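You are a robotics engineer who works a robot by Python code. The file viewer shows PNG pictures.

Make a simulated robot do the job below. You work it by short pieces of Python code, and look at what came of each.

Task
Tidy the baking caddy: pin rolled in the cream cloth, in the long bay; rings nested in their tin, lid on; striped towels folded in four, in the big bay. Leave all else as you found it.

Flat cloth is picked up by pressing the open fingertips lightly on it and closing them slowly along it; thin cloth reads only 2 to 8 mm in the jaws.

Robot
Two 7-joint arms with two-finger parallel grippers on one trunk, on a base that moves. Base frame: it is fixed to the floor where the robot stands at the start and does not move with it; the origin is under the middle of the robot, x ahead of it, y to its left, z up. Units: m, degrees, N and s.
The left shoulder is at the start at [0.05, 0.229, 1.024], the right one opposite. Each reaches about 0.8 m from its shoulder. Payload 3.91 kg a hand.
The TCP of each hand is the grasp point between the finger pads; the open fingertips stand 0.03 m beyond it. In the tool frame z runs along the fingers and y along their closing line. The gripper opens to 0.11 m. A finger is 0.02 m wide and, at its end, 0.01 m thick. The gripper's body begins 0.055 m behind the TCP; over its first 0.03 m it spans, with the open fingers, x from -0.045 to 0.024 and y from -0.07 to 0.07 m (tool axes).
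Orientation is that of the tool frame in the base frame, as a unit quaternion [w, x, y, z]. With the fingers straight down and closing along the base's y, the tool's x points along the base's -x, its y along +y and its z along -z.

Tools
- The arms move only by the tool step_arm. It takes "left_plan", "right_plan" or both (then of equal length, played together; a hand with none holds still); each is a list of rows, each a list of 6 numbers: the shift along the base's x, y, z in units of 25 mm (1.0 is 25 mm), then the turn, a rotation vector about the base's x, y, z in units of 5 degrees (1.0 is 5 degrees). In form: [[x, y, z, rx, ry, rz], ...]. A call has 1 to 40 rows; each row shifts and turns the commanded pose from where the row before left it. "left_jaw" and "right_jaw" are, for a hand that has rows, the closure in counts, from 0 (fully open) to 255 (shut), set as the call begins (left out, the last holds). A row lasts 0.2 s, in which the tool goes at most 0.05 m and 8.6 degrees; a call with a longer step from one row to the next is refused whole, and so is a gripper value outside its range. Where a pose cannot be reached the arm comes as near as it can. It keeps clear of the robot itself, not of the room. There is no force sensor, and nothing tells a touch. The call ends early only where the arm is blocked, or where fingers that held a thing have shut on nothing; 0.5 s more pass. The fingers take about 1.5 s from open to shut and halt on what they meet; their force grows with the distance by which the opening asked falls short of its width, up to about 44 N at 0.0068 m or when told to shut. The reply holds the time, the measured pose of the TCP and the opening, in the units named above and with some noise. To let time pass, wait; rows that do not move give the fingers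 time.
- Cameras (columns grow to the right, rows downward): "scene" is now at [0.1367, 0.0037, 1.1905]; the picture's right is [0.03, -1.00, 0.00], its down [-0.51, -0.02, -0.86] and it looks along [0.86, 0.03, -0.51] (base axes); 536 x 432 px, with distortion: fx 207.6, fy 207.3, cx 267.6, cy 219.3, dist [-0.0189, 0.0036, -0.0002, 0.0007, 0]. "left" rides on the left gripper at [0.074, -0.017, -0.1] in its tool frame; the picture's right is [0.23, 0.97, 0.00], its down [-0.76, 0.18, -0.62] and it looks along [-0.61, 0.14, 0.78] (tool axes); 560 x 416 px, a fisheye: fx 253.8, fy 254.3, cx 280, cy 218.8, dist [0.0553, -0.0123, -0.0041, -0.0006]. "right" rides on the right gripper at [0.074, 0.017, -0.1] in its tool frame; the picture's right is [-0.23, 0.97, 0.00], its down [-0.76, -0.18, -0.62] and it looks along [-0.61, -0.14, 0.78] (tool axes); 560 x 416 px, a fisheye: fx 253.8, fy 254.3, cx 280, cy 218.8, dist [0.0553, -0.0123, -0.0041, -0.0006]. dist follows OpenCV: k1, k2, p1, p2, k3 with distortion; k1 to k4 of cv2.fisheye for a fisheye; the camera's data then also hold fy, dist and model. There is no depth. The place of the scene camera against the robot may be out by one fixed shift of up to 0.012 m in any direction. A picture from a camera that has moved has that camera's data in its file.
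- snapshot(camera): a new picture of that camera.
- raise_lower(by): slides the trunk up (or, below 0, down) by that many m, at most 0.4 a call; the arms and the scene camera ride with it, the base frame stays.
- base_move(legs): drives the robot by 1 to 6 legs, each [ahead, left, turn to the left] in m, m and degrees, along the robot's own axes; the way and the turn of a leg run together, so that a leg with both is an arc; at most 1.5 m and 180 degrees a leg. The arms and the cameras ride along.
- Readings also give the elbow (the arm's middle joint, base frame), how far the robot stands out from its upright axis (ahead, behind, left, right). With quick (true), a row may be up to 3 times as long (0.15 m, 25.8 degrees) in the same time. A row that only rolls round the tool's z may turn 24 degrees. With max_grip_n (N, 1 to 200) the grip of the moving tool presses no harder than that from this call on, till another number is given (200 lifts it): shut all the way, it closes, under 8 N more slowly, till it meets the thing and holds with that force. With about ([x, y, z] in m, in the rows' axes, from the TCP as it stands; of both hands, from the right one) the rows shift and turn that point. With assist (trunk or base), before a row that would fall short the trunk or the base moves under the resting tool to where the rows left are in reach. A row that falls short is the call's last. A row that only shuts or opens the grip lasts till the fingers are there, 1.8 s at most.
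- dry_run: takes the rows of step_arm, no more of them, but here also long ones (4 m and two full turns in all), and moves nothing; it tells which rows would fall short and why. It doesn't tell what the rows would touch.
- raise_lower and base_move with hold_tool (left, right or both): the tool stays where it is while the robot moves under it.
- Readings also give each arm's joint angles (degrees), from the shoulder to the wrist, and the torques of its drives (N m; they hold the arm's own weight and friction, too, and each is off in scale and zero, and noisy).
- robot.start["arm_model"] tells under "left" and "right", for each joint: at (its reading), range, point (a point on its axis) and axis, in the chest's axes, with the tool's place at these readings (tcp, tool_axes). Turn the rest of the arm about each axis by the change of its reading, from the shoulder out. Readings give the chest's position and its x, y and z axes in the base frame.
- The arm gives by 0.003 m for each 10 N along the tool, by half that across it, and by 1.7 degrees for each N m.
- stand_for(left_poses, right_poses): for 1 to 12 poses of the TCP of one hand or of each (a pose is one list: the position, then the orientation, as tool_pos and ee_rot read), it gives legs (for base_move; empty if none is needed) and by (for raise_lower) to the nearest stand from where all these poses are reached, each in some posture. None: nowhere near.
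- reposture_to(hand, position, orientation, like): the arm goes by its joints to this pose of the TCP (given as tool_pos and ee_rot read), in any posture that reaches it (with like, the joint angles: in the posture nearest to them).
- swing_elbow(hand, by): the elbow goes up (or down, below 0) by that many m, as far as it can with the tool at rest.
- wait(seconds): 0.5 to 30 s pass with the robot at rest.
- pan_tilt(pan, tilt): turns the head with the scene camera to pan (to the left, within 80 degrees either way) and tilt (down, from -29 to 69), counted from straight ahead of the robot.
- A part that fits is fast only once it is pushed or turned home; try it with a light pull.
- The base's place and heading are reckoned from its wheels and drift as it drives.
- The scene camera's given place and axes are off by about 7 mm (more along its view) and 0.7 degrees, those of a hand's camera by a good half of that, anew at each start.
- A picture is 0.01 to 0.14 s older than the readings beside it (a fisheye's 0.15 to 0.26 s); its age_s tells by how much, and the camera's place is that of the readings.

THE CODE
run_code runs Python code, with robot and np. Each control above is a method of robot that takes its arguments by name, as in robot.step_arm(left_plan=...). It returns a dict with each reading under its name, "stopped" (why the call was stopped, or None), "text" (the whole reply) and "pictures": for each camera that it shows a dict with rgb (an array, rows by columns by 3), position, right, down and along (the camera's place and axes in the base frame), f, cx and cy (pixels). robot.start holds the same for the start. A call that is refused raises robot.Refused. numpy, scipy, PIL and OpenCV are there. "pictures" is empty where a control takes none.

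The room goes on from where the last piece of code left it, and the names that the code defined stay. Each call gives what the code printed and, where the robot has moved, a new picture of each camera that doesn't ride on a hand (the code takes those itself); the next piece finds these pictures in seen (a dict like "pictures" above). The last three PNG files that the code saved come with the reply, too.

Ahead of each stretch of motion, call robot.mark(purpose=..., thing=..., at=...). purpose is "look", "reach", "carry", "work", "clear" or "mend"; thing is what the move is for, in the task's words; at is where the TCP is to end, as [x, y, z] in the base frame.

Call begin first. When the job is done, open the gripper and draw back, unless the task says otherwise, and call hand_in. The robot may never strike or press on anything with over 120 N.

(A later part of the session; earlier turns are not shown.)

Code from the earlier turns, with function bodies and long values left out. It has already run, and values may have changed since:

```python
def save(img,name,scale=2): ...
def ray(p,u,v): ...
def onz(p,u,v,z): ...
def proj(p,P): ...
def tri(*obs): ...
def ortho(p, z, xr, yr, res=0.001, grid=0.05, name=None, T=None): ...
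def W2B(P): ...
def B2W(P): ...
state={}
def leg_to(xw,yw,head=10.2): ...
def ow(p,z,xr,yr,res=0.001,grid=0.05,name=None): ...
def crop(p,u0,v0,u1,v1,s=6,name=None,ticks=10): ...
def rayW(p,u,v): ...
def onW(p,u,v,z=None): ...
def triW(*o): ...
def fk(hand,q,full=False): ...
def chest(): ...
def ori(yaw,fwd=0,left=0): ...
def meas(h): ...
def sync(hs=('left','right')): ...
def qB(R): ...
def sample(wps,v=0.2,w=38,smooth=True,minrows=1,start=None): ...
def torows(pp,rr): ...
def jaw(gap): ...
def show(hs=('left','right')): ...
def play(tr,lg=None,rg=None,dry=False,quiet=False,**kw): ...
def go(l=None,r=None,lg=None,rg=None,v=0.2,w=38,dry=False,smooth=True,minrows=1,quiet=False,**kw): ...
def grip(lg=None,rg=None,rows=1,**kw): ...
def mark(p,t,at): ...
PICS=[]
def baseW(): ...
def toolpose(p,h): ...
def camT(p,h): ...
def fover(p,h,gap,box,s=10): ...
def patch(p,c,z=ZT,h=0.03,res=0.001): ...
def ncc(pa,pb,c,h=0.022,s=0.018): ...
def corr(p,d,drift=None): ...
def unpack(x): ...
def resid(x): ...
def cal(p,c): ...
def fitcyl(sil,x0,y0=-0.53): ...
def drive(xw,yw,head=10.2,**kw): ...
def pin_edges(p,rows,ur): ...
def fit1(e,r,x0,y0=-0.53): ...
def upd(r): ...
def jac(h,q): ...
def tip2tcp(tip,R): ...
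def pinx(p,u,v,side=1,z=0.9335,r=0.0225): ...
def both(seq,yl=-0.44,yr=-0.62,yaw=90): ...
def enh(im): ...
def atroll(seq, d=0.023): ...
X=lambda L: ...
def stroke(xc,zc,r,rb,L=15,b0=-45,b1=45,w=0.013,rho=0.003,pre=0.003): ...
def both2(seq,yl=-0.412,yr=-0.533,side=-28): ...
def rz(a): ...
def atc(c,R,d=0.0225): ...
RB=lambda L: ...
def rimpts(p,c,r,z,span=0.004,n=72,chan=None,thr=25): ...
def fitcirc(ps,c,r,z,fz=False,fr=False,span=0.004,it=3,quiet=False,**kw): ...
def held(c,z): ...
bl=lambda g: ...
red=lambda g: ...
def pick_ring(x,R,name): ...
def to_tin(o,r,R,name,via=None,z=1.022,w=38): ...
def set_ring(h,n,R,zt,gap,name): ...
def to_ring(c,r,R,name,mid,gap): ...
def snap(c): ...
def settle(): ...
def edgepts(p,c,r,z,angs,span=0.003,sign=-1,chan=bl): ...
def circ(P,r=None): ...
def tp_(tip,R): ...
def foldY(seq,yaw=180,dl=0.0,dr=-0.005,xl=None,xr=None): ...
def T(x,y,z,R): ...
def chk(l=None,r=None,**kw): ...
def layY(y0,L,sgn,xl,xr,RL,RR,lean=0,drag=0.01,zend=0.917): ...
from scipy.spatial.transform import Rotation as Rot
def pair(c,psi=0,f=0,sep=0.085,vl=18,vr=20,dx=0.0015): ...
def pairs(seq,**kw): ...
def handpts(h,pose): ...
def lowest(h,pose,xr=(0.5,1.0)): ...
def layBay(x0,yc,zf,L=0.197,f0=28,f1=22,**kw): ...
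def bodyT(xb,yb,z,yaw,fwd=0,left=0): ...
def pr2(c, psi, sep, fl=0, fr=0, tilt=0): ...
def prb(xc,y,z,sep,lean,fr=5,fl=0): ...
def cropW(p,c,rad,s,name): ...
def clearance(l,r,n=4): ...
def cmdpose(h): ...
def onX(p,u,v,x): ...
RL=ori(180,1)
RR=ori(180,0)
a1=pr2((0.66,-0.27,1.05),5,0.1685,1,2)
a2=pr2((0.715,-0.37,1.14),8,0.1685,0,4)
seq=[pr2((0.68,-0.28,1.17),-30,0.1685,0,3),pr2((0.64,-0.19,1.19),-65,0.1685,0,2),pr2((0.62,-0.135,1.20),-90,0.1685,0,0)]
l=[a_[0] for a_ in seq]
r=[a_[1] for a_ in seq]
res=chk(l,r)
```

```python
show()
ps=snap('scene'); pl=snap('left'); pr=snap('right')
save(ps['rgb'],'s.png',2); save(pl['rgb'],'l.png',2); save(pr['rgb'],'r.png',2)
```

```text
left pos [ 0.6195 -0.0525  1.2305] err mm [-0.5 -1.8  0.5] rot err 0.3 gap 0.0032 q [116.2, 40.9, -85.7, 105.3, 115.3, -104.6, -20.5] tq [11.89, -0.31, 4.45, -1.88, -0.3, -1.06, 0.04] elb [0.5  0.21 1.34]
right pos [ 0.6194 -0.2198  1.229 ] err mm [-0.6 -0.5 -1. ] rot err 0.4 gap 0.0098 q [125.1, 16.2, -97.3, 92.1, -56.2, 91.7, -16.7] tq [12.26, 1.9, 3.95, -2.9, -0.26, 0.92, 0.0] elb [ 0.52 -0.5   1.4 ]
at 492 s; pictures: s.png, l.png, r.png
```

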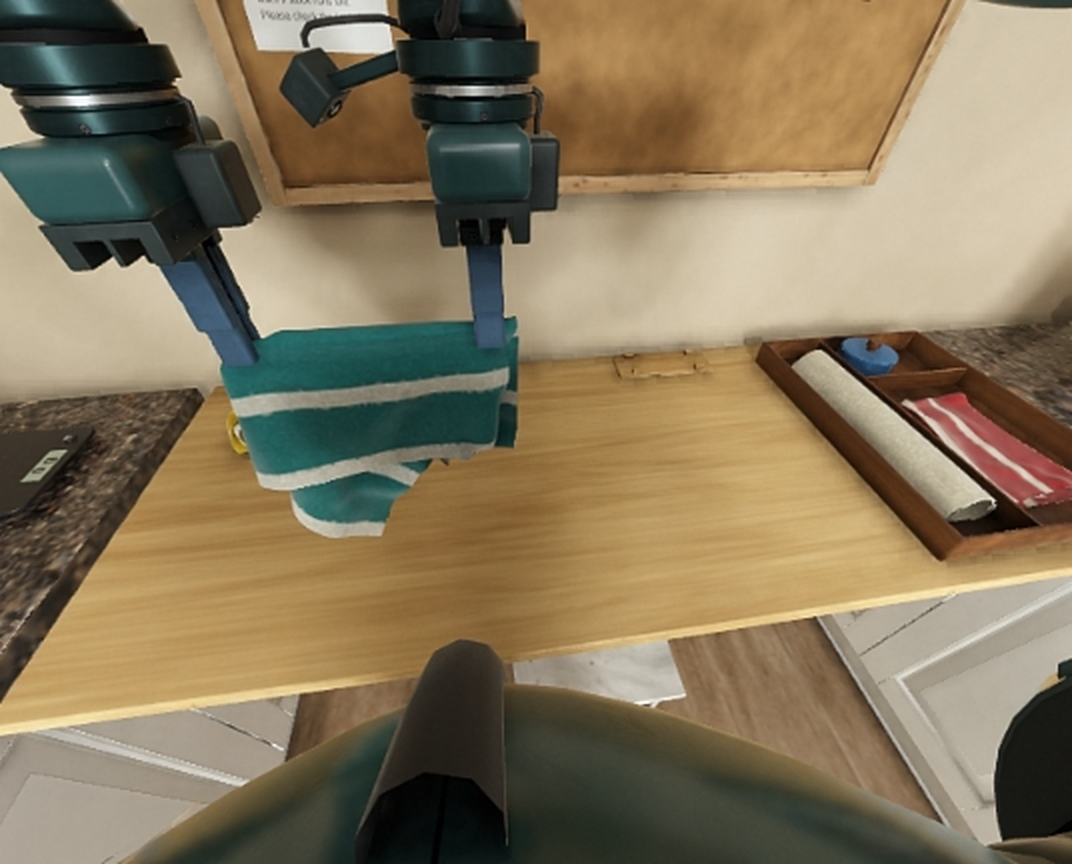

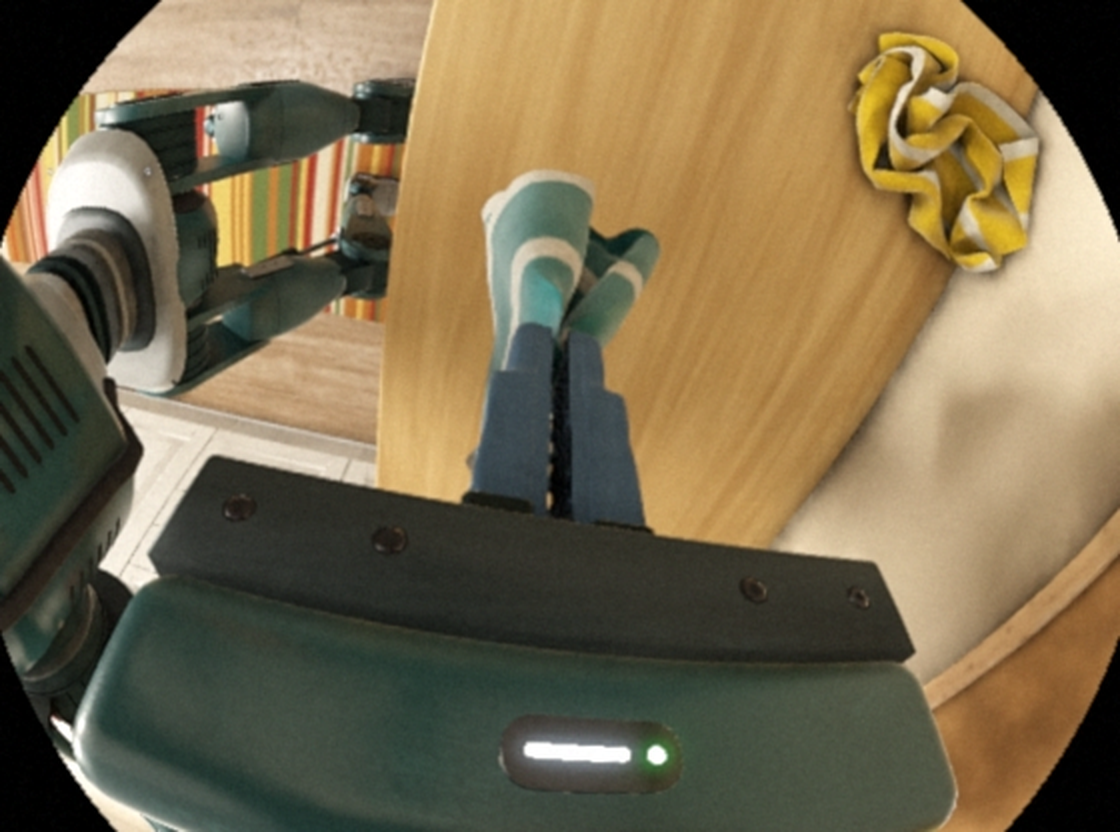

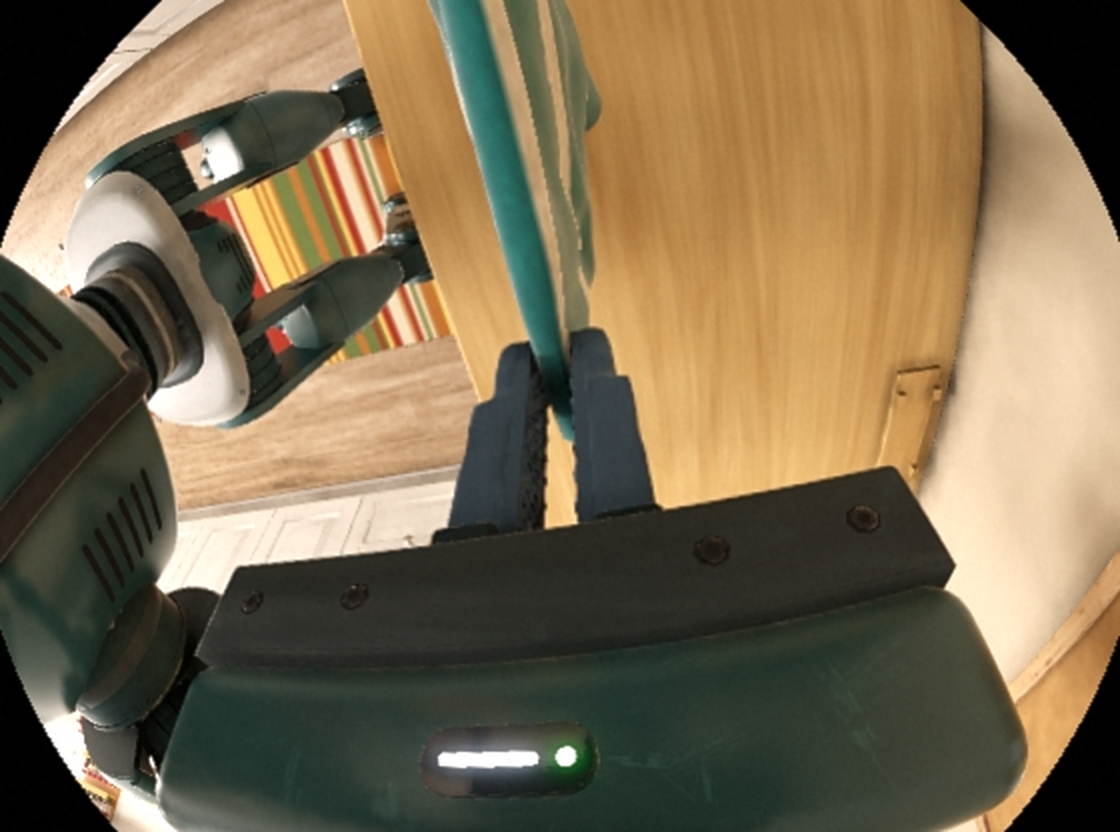

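```python
def tiltpose(a,la,ra,L=0.1675,c=(0.62,-0.051,1.20)):
    c=np.array(c,float)
    r=c+L*np.array([0,-np.cos(np.radians(a)),-np.sin(np.radians(a))])
    return T(*c,ori(90,0,la)),T(*r,ori(90,0,ra))
for amax,lamax,ramax in [(62,35,62),(70,35,65),(75,35,70),(75,40,75),(75,30,75),(80,35,75)]:
    ks=np.linspace(0,1,6)[1:]
    ps_=[tiltpose(amax*k,lamax*k,ramax*k) for k in ks]
    l=[p[0] for p in ps_]; r=[p[1] for p in ps_]
    print(amax,lamax,ramax,chk(l,r),[round(clearance(a,b),3) for a,b in zip(l,r)],lowest('right',r[-1]))
```

```text
11 rows; every row is in reach
Traceback (most recent call last):
  File "code164", line 9, in <module>
    print(amax,lamax,ramax,chk(l,r),[round(clearance(a,b),3) for a,b in zip(l,r)],lowest('right',r[-1]))
                                           ~~~~~~~~~^^^^^
  File "code134", line 11, in clearance
    Rr_=Slerp([0,1],Rot.concatenate([S[i][1],S[i+1][1]]))(t_); ps_.append((S[i][0]*(1-t_)+S[i+1][0]*t_,Rr_))
                    ~~~~~~~~~~~~~~~^^^^^^^^^^^^^^^^^^^^^
TypeError: input must contain Rotation objects only
at 492 s; pictures: scene
```

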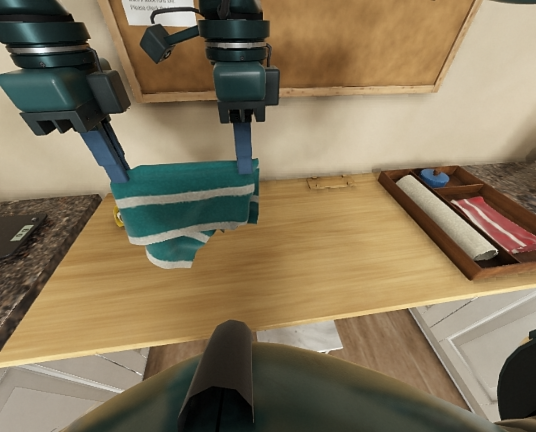

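```python
for amax,lamax,ramax in [(62,35,62),(70,35,65),(75,35,70),(75,40,75),(75,30,75),(80,35,75)]:
    ks=np.linspace(0,1,6)[1:]
    ps_=[tiltpose(amax*k,lamax*k,ramax*k) for k in ks]
    l=[p[0] for p in ps_]; r=[p[1] for p in ps_]
    print(amax,lamax,ramax,chk(l,r),clearance(l,r),lowest('right',r[-1]))
```

```text
11 rows; every row is in reach
62 35 62 OK 0.031 [ 0.55  -0.226  1.052]
11 rows; every row is in reach
70 35 65 OK 0.031 [ 0.55  -0.204  1.038]
12 rows; every row is in reach
75 35 70 OK 0.031 [ 0.55  -0.19   1.025]
12 rows; every row is in reach
75 40 75 OK 0.031 [ 0.55  -0.188  1.017]
12 rows; every row is in reach
75 30 75 OK 0.032 [ 0.55  -0.188  1.017]
12 rows; every row is in reach
80 35 75 OK 0.032 [ 0.55  -0.174  1.014]
at 492 s; pictures: scene
```

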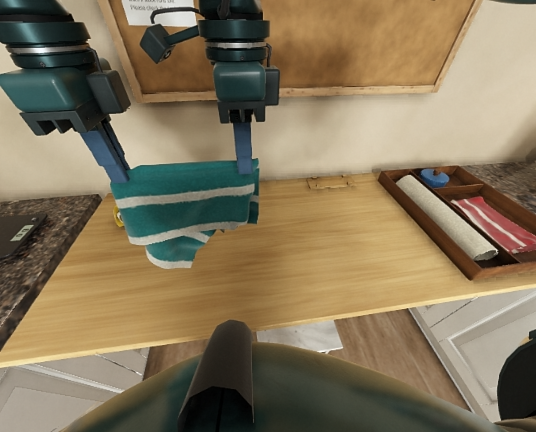

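```python
ks=np.linspace(0,1,6)[1:]
ps_=[tiltpose(75*k,40*k,72*k) for k in ks]
l=[p[0] for p in ps_]; r=[p[1] for p in ps_]
mark('mend','teal striped towel',r[-1][0])
go(l=l,r=r,v=0.15)
settle()
ps=snap('scene'); pl=snap('left'); pr=snap('right')
crop(ps,60,130,300,330,4,'s.png'); save(pl['rgb'],'l.png',2); save(pr['rgb'],'r.png',2)
```

```text
left pos [ 0.6201 -0.071   1.2216] err mm [ 0.1 -0.8 -1.4] rot err 0.3 gap 0.0032 q [135.4, 12.6, -117.4, 97.6, 119.0, -111.2, -22.2] tq [14.29, 2.18, 4.41, -3.77, -0.59, -1.77, 0.0] elb [0.5  0.07 1.44]
right pos [ 0.6198 -0.1238  1.0507] err mm [-0.2 -0.9  3.2] rot err 0.9 gap 0.0092 q [67.9, 33.1, -85.9, 108.1, -64.7, 22.1, -48.1] tq [9.88, 1.17, 2.55, 0.84, -0.19, 0.3, 0.02] elb [ 0.52 -0.59  1.12]
at 496 s; pictures: scene, s.png, l.png, r.png
```

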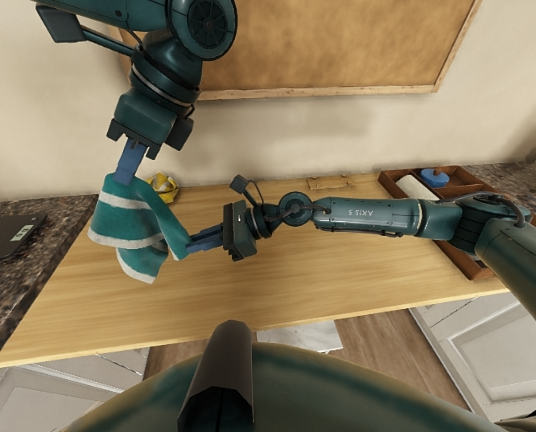

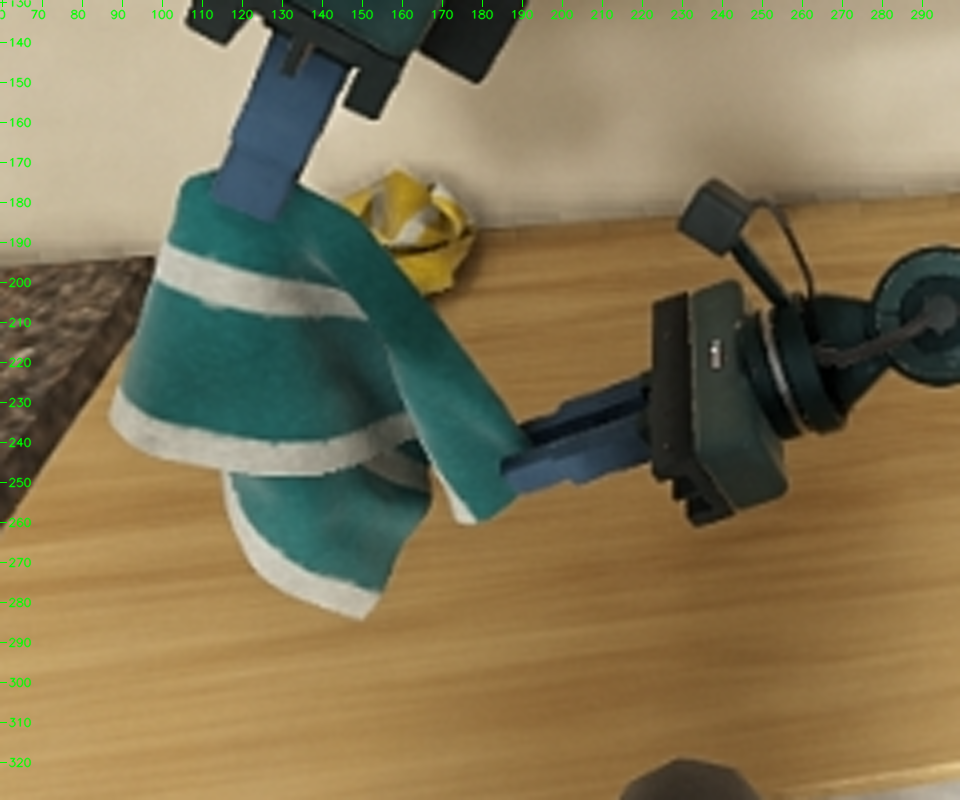

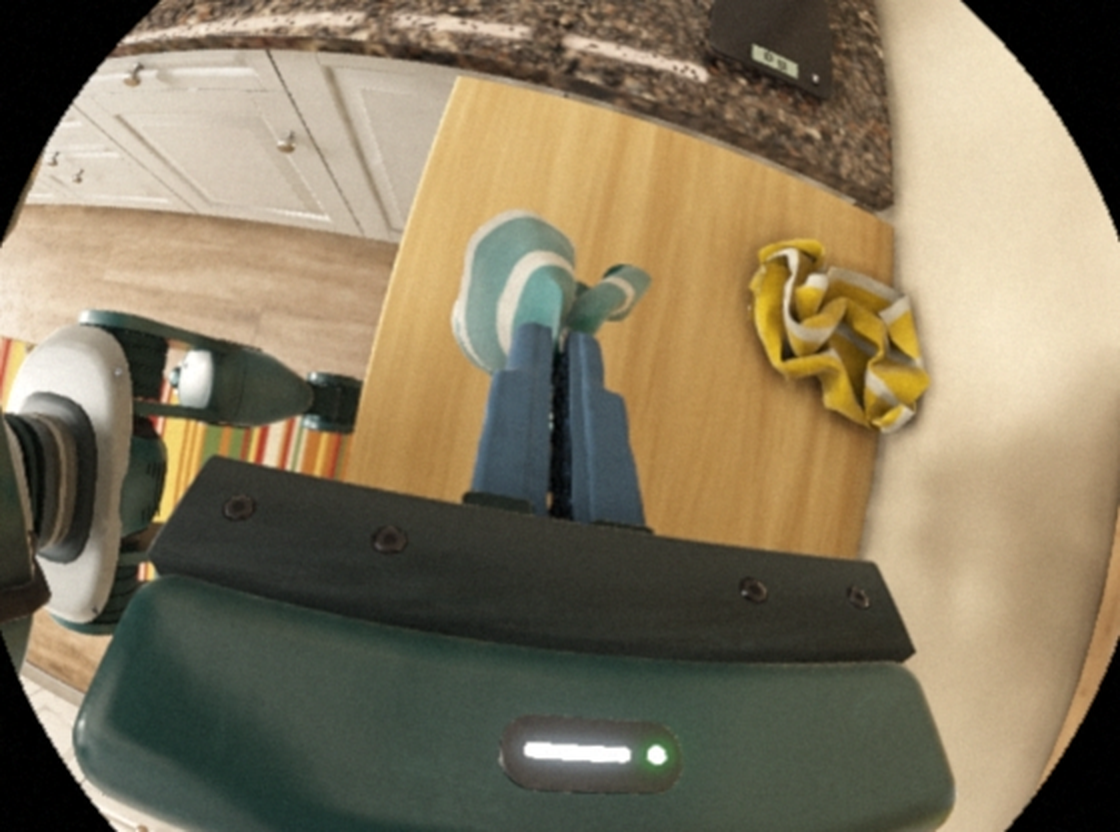

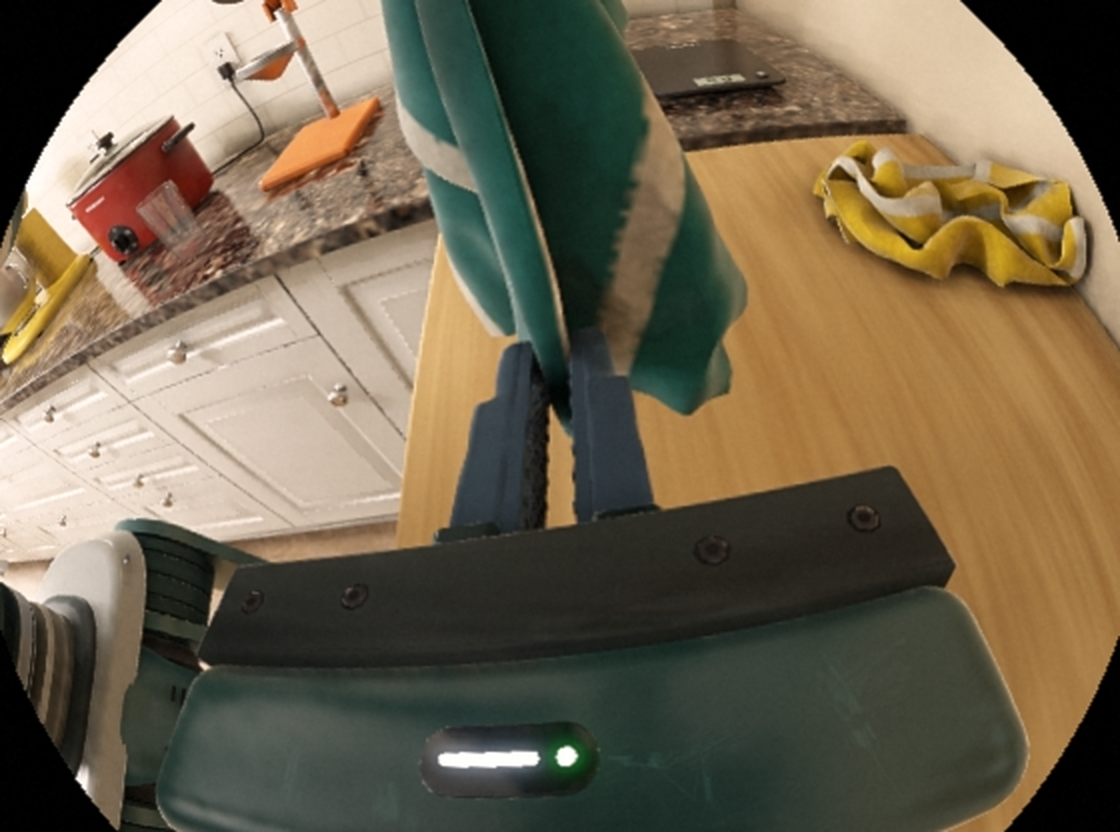

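```python
print('inner white corner',triW((ps,152,283),(pr,505/2,335/2)))
l=[T(0.62,-0.051,1.205,ori(90,0,40)),T(0.62,-0.051,1.27,ori(90,0,40))]
r=[T(0.62,-0.115,1.042,ori(90,0,73)),T(0.62,-0.175,1.06,ori(90,0,80))]
print(chk(l,r),clearance(l,r))
mark('mend','teal striped towel',r[-1][0])
grip(rg=0.04,quiet=True)
go(l=l,r=r,v=0.12)
settle()
ps=snap('scene'); pl=snap('left'); pr=snap('right')
crop(ps,60,90,300,290,4,'s.png'); save(pl['rgb'],'l.png',2); save(pr['rgb'],'r.png',2)
```

```text
inner white corner (array([ 0.5845, -0.0167,  0.9819]), [0.0034, 0.0034])
5 rows; every row is in reach
OK 0.083
left pos [ 0.6204 -0.0714  1.2931] err mm [ 0.4 -1.1  0.1] rot err 0.3 gap 0.0032 q [147.9, 8.1, -124.4, 89.7, 126.9, -112.3, -34.8] tq [11.06, 2.02, 2.56, -3.43, -0.36, -0.51, 0.05] elb [0.45 0.05 1.48]
right pos [ 0.6204 -0.2068  1.0651] err mm [ 0.4 -2.3 -0.1] rot err 0.5 gap 0.04 q [53.0, 46.1, -69.2, 112.1, -49.3, 32.3, -68.6] tq [10.71, 0.67, 5.18, 2.53, 0.45, -0.42, 0.01] elb [ 0.45 -0.64  1.09]
at 502 s; pictures: scene, s.png, l.png, r.png
```

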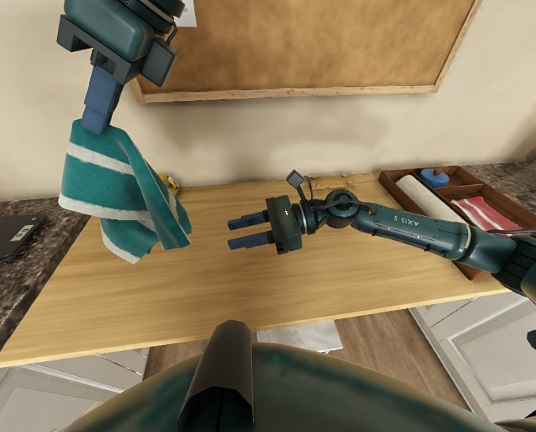

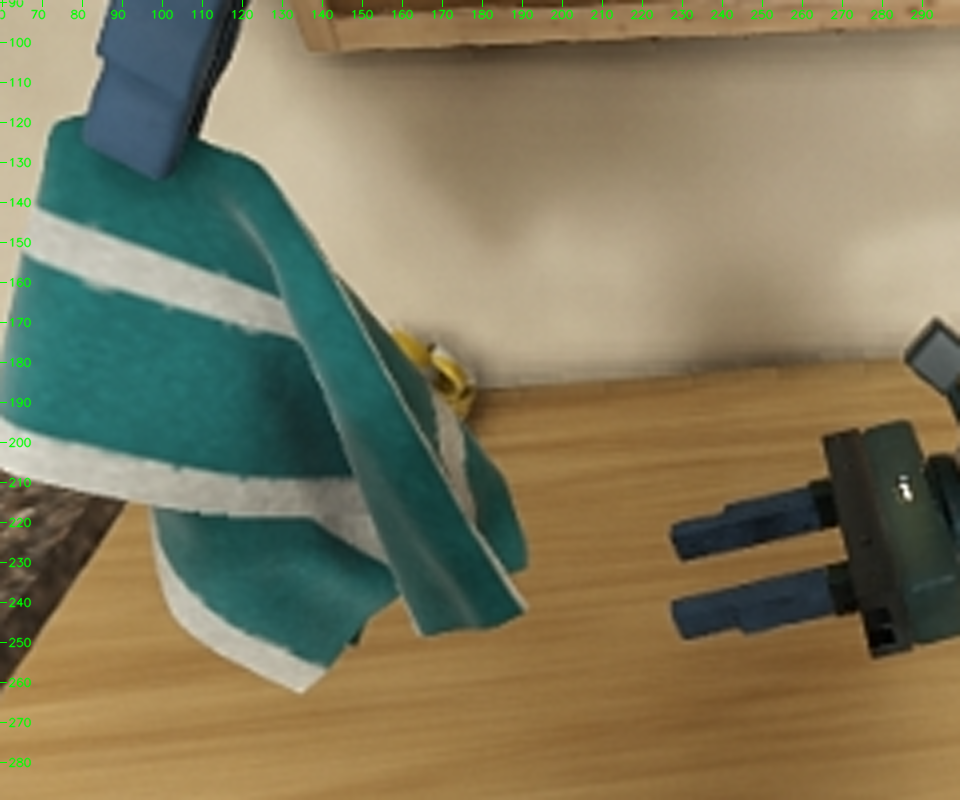

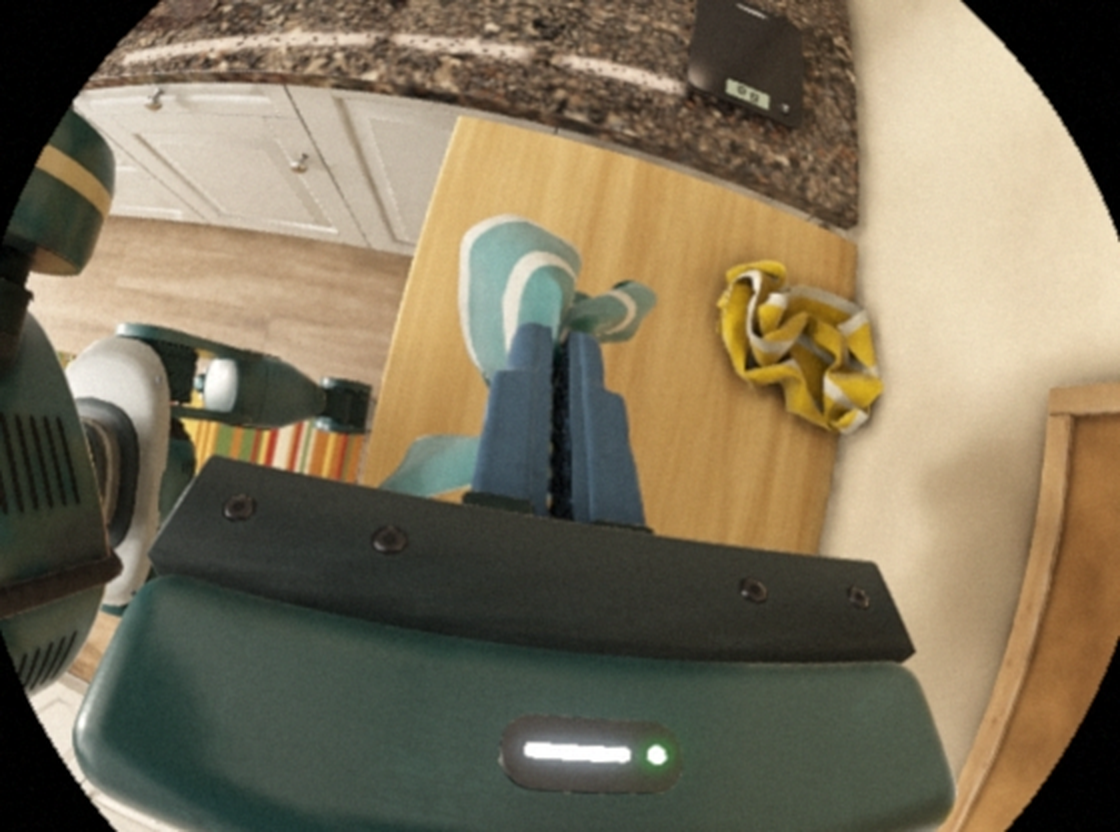

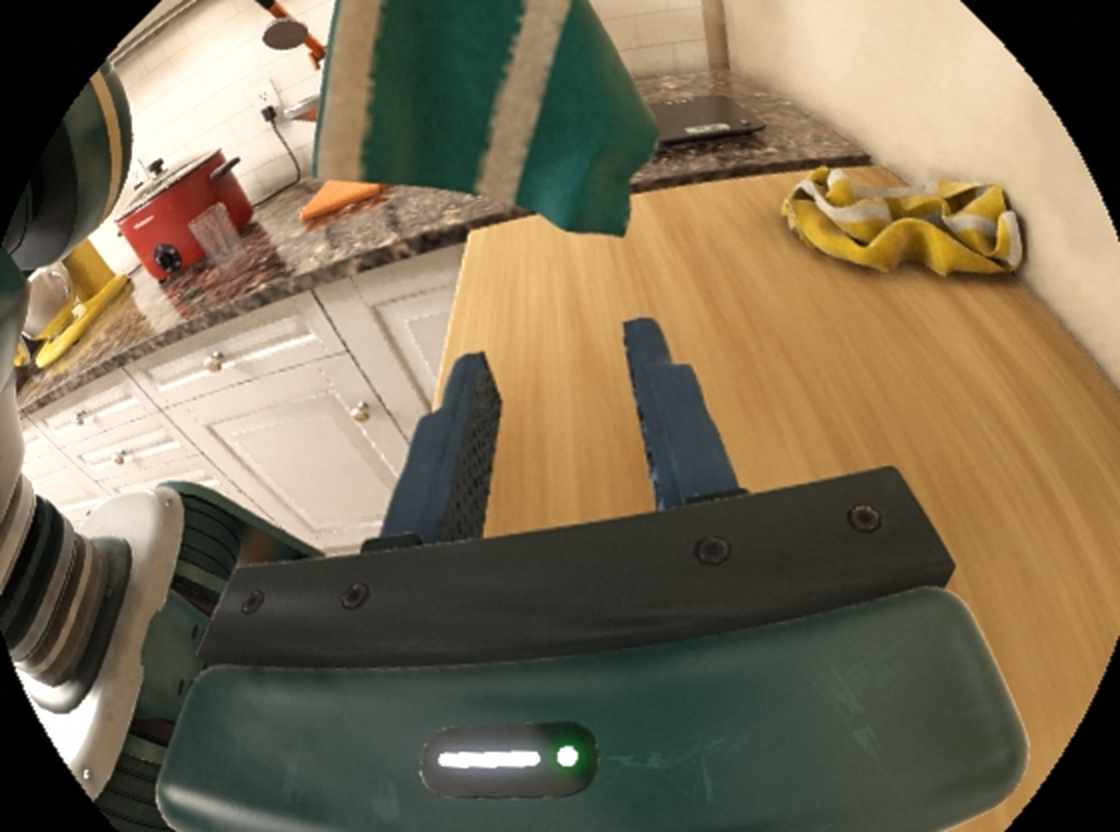

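```python
for x in (0.54,0.56,0.58,0.6,0.62,0.64):
    P=onX(ps,135.3,262.3,x); print(P.round(3),np.linalg.norm(P-np.array([0.62,-0.051,1.27])).round(3),np.round(proj(pr,W2B(P))[:2],0)*2)
for x in (0.54,0.56,0.58,0.6,0.62,0.64,0.68):
    P=onX(ps,191,242,x); print('b',P.round(3),np.linalg.norm(P-np.array([0.62,-0.051,1.27])).round(3),np.round(proj(pr,W2B(P))[:2],0)*2)
for x in (0.58,0.6,0.62,0.64,0.66,0.68):
    P=onX(ps,191,231,x); print('c',P.round(3),np.linalg.norm(P-np.array([0.62,-0.051,1.27])).round(3),np.round(proj(pr,W2B(P))[:2],0)*2)
crop(pr,130,0,360,150,4,'r.png')
```

```text
[ 0.54  -0.054  1.109] 0.18 [356. 160.]
[ 0.56  -0.038  1.083] 0.197 [420. 182.]
[ 0.58  -0.021  1.057] 0.219 [476. 204.]
[ 0.6   -0.004  1.031] 0.244 [522. 222.]
[0.62  0.013 1.005] 0.272 [562. 240.]
[0.64  0.029 0.98 ] 0.302 [598. 256.]
b [ 0.54 -0.14  1.14] 0.177 [246. 162.]
b [ 0.56  -0.132  1.117] 0.184 [334. 192.]
b [ 0.58  -0.124  1.094] 0.195 [418. 222.]
b [ 0.6   -0.117  1.071] 0.21 [492. 252.]
b [ 0.62  -0.109  1.048] 0.229 [556. 280.]
b [ 0.64  -0.101  1.026] 0.25 [610. 304.]
b [ 0.68  -0.085  0.98 ] 0.298 [692. 344.]
c [ 0.58  -0.131  1.12 ] 0.175 [386. 162.]
c [ 0.6   -0.124  1.099] 0.187 [466. 192.]
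c [ 0.62  -0.116  1.079] 0.202 [538. 222.]
c [ 0.64  -0.109  1.058] 0.22 [598. 250.]
c [ 0.66  -0.102  1.038] 0.241 [650. 274.]
c [ 0.68  -0.094  1.017] 0.263 [694. 296.]
at 502 s; pictures: r.png
```

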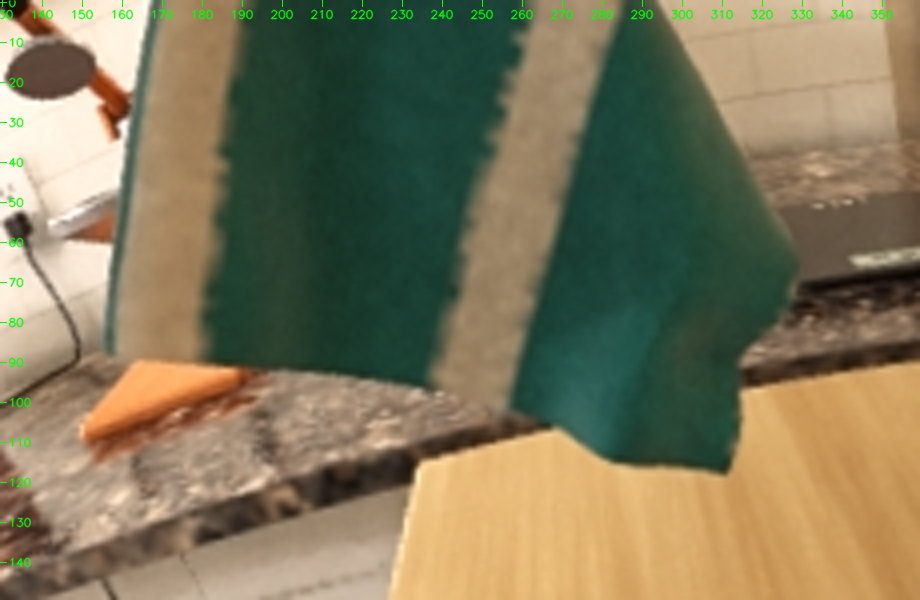

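```python
print(triW((ps,149,250.5),(pr,312,117)))
l=[T(0.62,-0.051,1.30,ori(90,0,40)),T(0.62,-0.051,1.32,ori(90,0,40))]
r=[T(0.60,-0.14,1.07,ori(90,0,92)),T(0.587,-0.075,1.085,ori(90,0,102))]
print(chk(l,r),clearance(l,r),lowest('right',r[-1]))
print(go(l=l+[l[-1]],r=r+[T(0.587,-0.005,1.11,ori(90,0,102))],dry=True)['text'])
```

```text
(array([ 0.6555, -0.0024,  1.0036]), [0.0056, 0.0056])
6 rows; every row is in reach
OK 0.195 [ 0.517 -0.178  1.017]
8 rows; every row is in reach
every row is in reach
at 503 s; pictures: scene
```

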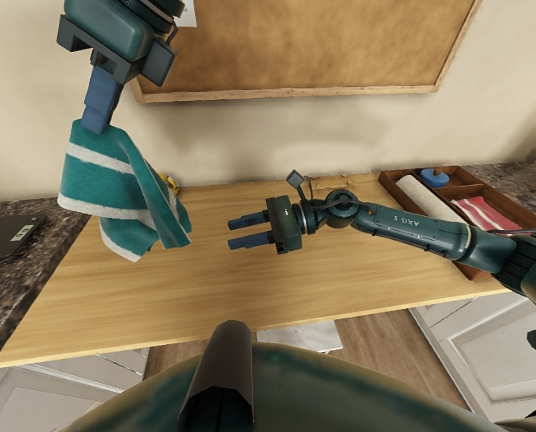

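```python
l=[T(0.62,-0.051,1.30,ori(90,0,40)),T(0.62,-0.051,1.32,ori(90,0,40))]
r=[T(0.60,-0.145,1.062,ori(90,0,92)),T(0.587,-0.09,1.075,ori(90,0,102))]
mark('mend','corner of the teal towel',r[-1][0])
go(l=l,r=r,v=0.12)
settle()
ps=snap('scene'); pr=snap('right')
crop(ps,60,70,300,270,4,'s.png'); crop(pr,130,0,430,250,4,'r.png')
```

```text
left pos [ 0.6207 -0.0711  1.3431] err mm [ 0.7 -0.9  0.1] rot err 0.3 gap 0.0032 q [153.6, 4.9, -128.2, 82.2, 130.0, -115.3, -43.7] tq [10.37, 2.47, 1.71, -4.17, -0.34, -0.63, -0.09] elb [0.43 0.03 1.5 ]
right pos [ 0.588  -0.1214  1.0676] err mm [ 1.  -2.1 -1.2] rot err 0.1 gap 0.04 q [32.2, 27.0, -58.7, 107.2, -41.7, 29.3, -90.9] tq [9.78, -0.72, 3.55, 4.67, 0.45, -0.14, 0.11] elb [ 0.43 -0.56  0.99]
at 505 s; pictures: scene, s.png, r.png
```

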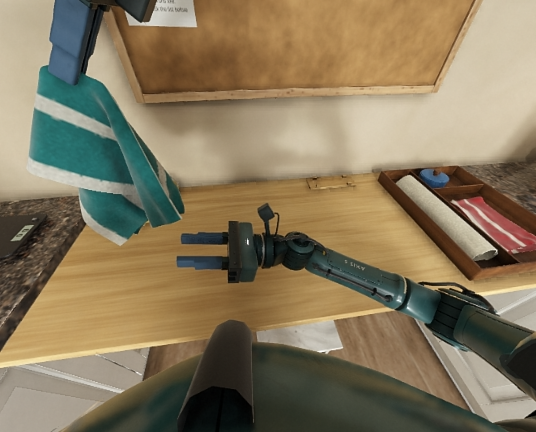

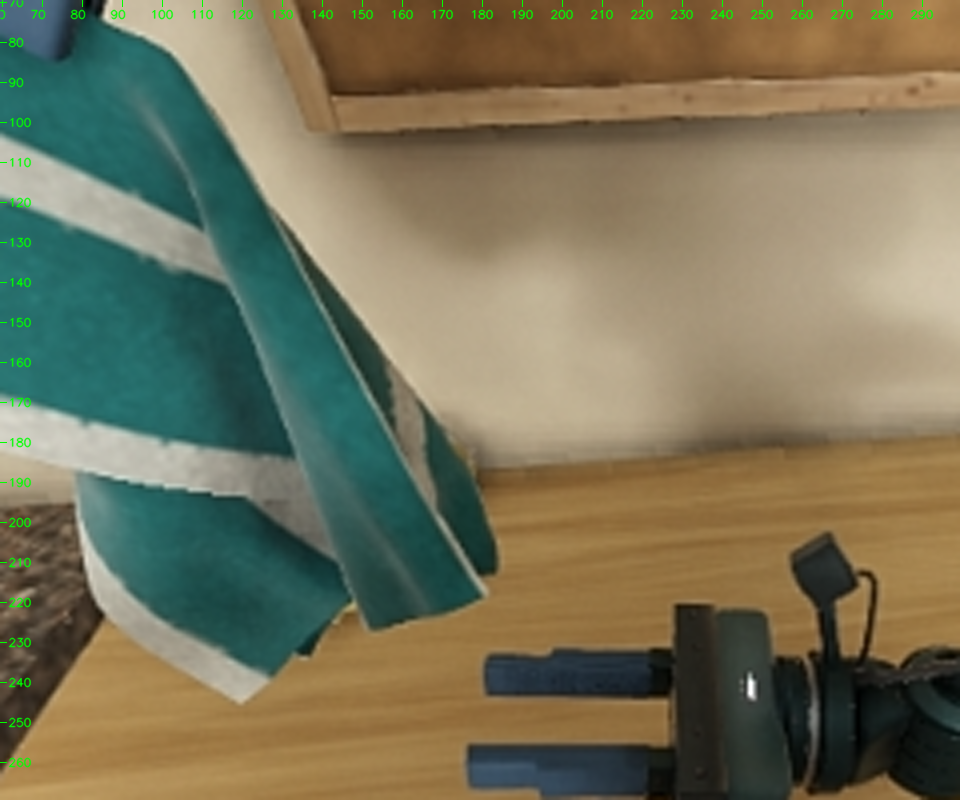

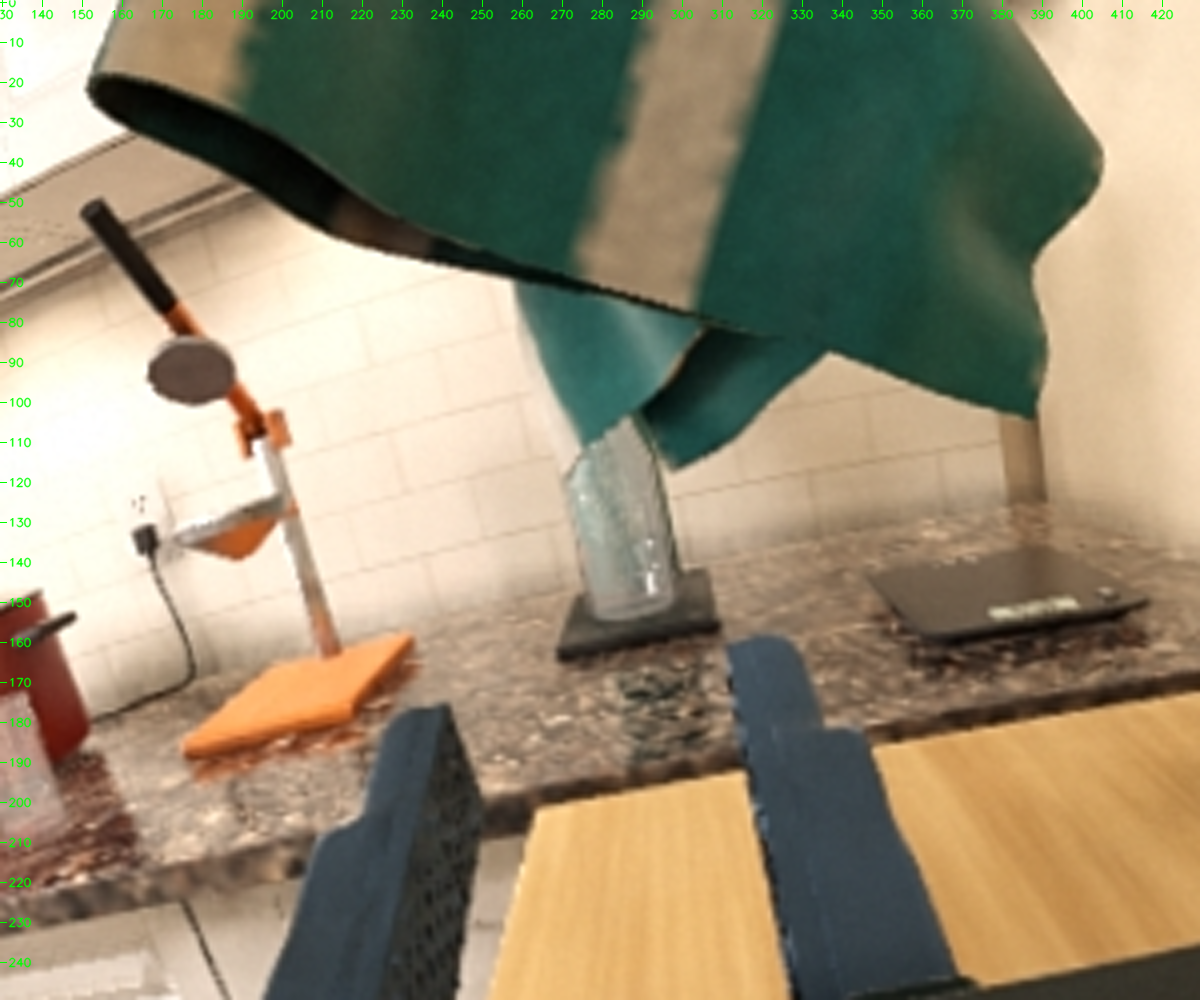

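```python
print('white',triW((ps,119.5,245.3),(pr,271,119)))
print('white/teal border',triW((ps,127.5,238.3),(pr,275.5,111.5)))
print('edge pt',triW((ps,147,219),(pr,303,84)))
print('inner teal',triW((ps,136,234),(pr,298,117)))
print('outer teal',triW((ps,183,213),(pr,388,104)))
print('spine end',triW((ps,181,218),(pr,152,21)))
print('tips',triW((ps,177,261),(pr,240,176)),triW((ps,181,238),(pr,312,160)))
crop(ps,70,180,170,260,10,'s.png'); crop(pr,240,55,350,135,10,'r.png')
```

```text
white (array([ 0.5829, -0.0159,  1.1055]), [0.0023, 0.0023])
white/teal border (array([ 0.5894, -0.0289,  1.1118]), [0.0016, 0.0016])
edge pt (array([ 0.6135, -0.059 ,  1.1271]), [0.0017, 0.0017])
inner teal (array([ 0.6056, -0.0339,  1.1038]), [0.002, 0.002])
outer teal (array([ 0.6491, -0.106 ,  1.1061]), [0.0052, 0.0052])
spine end (array([ 0.5577, -0.1329,  1.1698]), [0.0, 0.0])
tips (array([ 0.5625, -0.0978,  1.0803]), [0.0061, 0.0061]) (array([ 0.6066, -0.1005,  1.0833]), [0.0037, 0.0037])
at 505 s; pictures: s.png, r.png
```

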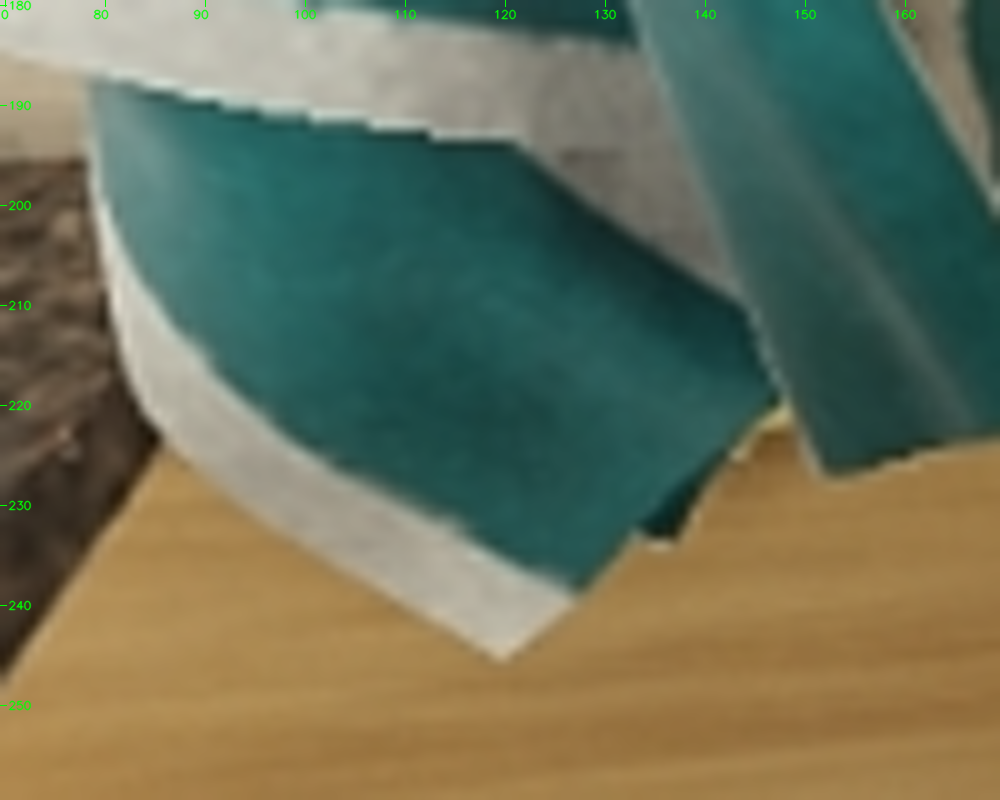

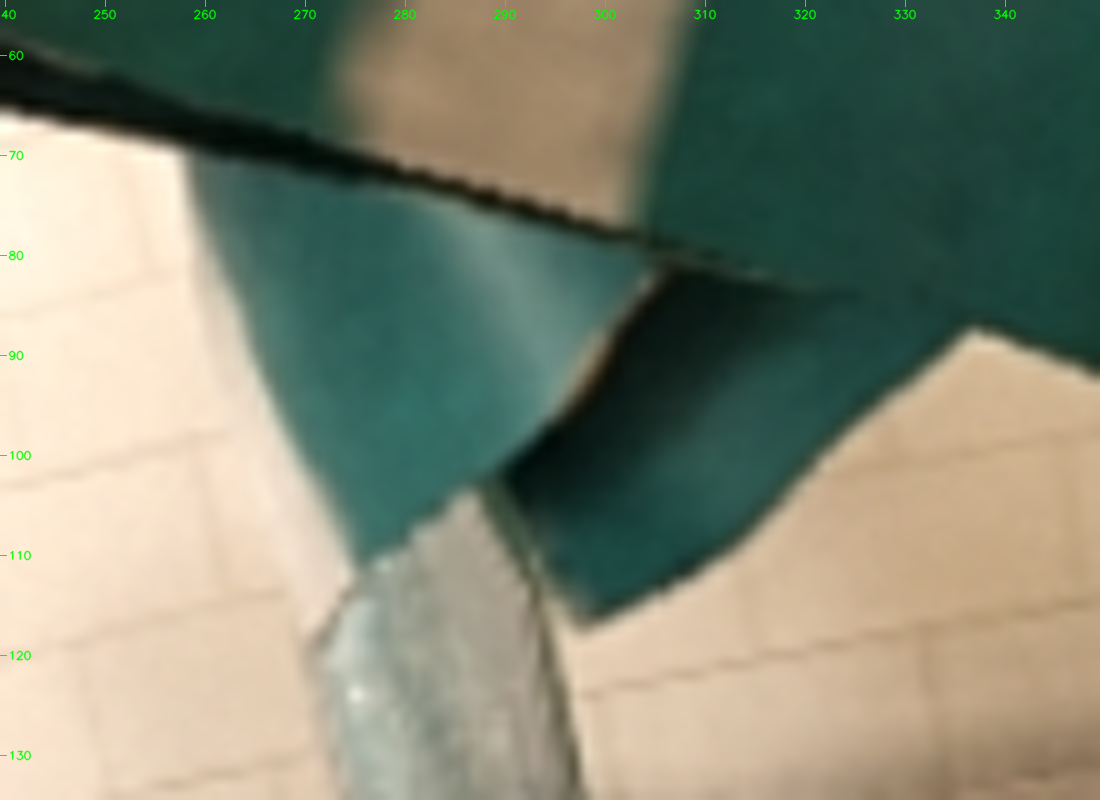

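```python
print(type(PICS),len(PICS))
for k in (list(PICS.items())[-8:] if isinstance(PICS,dict) else PICS[-8:]):
    p=k[1] if isinstance(k,tuple) else k
    print(k[0] if isinstance(k,tuple) else '',p['rgb'].shape,B2W(np.array(p['position'])).round(3))
```

```text
<class 'list'> 276
 (432, 536, 3) [ 0.346 -0.216  1.36 ]
 (416, 560, 3) [ 0.604 -0.079  1.347]
 (416, 560, 3) [ 0.638 -0.199  1.152]
 (432, 536, 3) [ 0.346 -0.216  1.36 ]
 (416, 560, 3) [ 0.604 -0.08   1.418]
 (416, 560, 3) [ 0.637 -0.293  1.157]
 (432, 536, 3) [ 0.346 -0.216  1.361]
 (416, 560, 3) [ 0.605 -0.236  1.12 ]
at 505 s; pictures: none, as the robot has not moved
```

```python
pa=dict(PICS[-3]); pa['position']=np.array(pa['position'])+np.array([0,0,0.05])
print('outer teal',triW((pa,312,117),(pr,388,104)))
print('bulge',triW((pa,329,66),(pr,405,39)))
print('notch',triW((pa,314,90),(pr,387,65)))
print('stripe3 a',triW((pa,238,96),(pr,273,71)),triW((pa,257,102),(pr,303,78)))
print('spine',triW((pa,156,87),(pr,152,21)))
for P in [(0.655,-0.09,1.10),(0.66,-0.07,1.09)]:
    print(np.round(proj(ps,W2B(np.array(P)))[:2],1))
```

```text
outer teal (array([ 0.6521, -0.1055,  1.1103]), [0.0011, 0.0011])
bulge (array([ 0.6735, -0.0917,  1.1452]), [0.0014, 0.0014])
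notch (array([ 0.6576, -0.0987,  1.1303]), [0.0008, 0.0008])
stripe3 a (array([ 0.5978, -0.092 ,  1.1376]), [0.001, 0.001]) (array([ 0.6121, -0.0973,  1.1301]), [0.0012, 0.0012])
spine (array([ 0.5527, -0.1245,  1.174 ]), [0.001, 0.001])
[175.8 211.4]
[167.1 214.6]
at 505 s; pictures: none, as the robot has not moved
```

```python
def rz(a): return Rot.from_euler('z',a,degrees=True)
R0=ori(90,0,40)
l=[T(0.645,-0.051,1.315,rz(-30)*R0),T(0.67,-0.051,1.31,rz(-60)*R0),T(0.69,-0.051,1.305,rz(-85)*R0)]
Rr=ori(90,0,103)
r=[T(0.60,-0.135,1.075,Rr),T(0.62,-0.15,1.085,Rr),T(0.637,-0.145,1.093,Rr)]
print(chk(l,r),clearance(l,r))
print(chk(l+[l[-1]],r+[T(0.64,-0.06,1.113,Rr)]))
```

```text
14 rows; every row is in reach
OK 0.234
16 rows; every row is in reach
OK
at 505 s; pictures: scene
```

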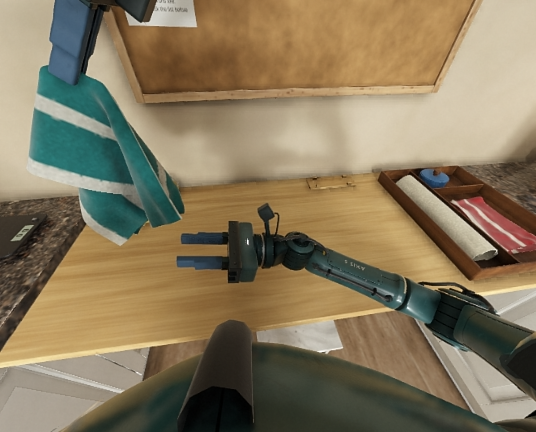

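```python
l=[T(0.645,-0.051,1.33,rz(-30)*R0),T(0.67,-0.051,1.335,rz(-60)*R0),T(0.69,-0.051,1.34,rz(-85)*R0)]
Rr=ori(90,0,101)
r=[T(0.60,-0.135,1.09,Rr),T(0.62,-0.15,1.115,Rr),T(0.637,-0.145,1.13,Rr)]
print(chk(l,r),clearance(l,r))
mark('mend','corner of the teal towel',r[-1][0])
go(l=l,r=r,v=0.12)
settle()
ps=snap('scene'); pr=snap('right')
crop(ps,80,70,320,270,4,'s.png'); crop(pr,130,0,430,250,4,'r.png')
```

```text
14 rows; every row is in reach
OK 0.226
left pos [ 0.6712 -0.0537  1.3628] err mm [ 0.4 -1.  -0.2] rot err 0.2 gap 0.0032 q [149.0, 37.4, -106.4, 104.7, 102.2, -85.3, -111.2] tq [9.72, -1.73, 4.69, -3.87, -0.63, 0.29, -0.01] elb [0.42 0.2  1.44]
right pos [ 0.6378 -0.1765  1.123 ] err mm [ 0.8 -2.1 -1.3] rot err 0.3 gap 0.04 q [40.4, 33.3, -52.9, 105.9, -36.8, 35.5, -83.0] tq [10.6, -0.1, 4.74, 3.37, 0.57, -0.21, 0.0] elb [ 0.45 -0.59  1.03]
at 509 s; pictures: scene, s.png, r.png
```

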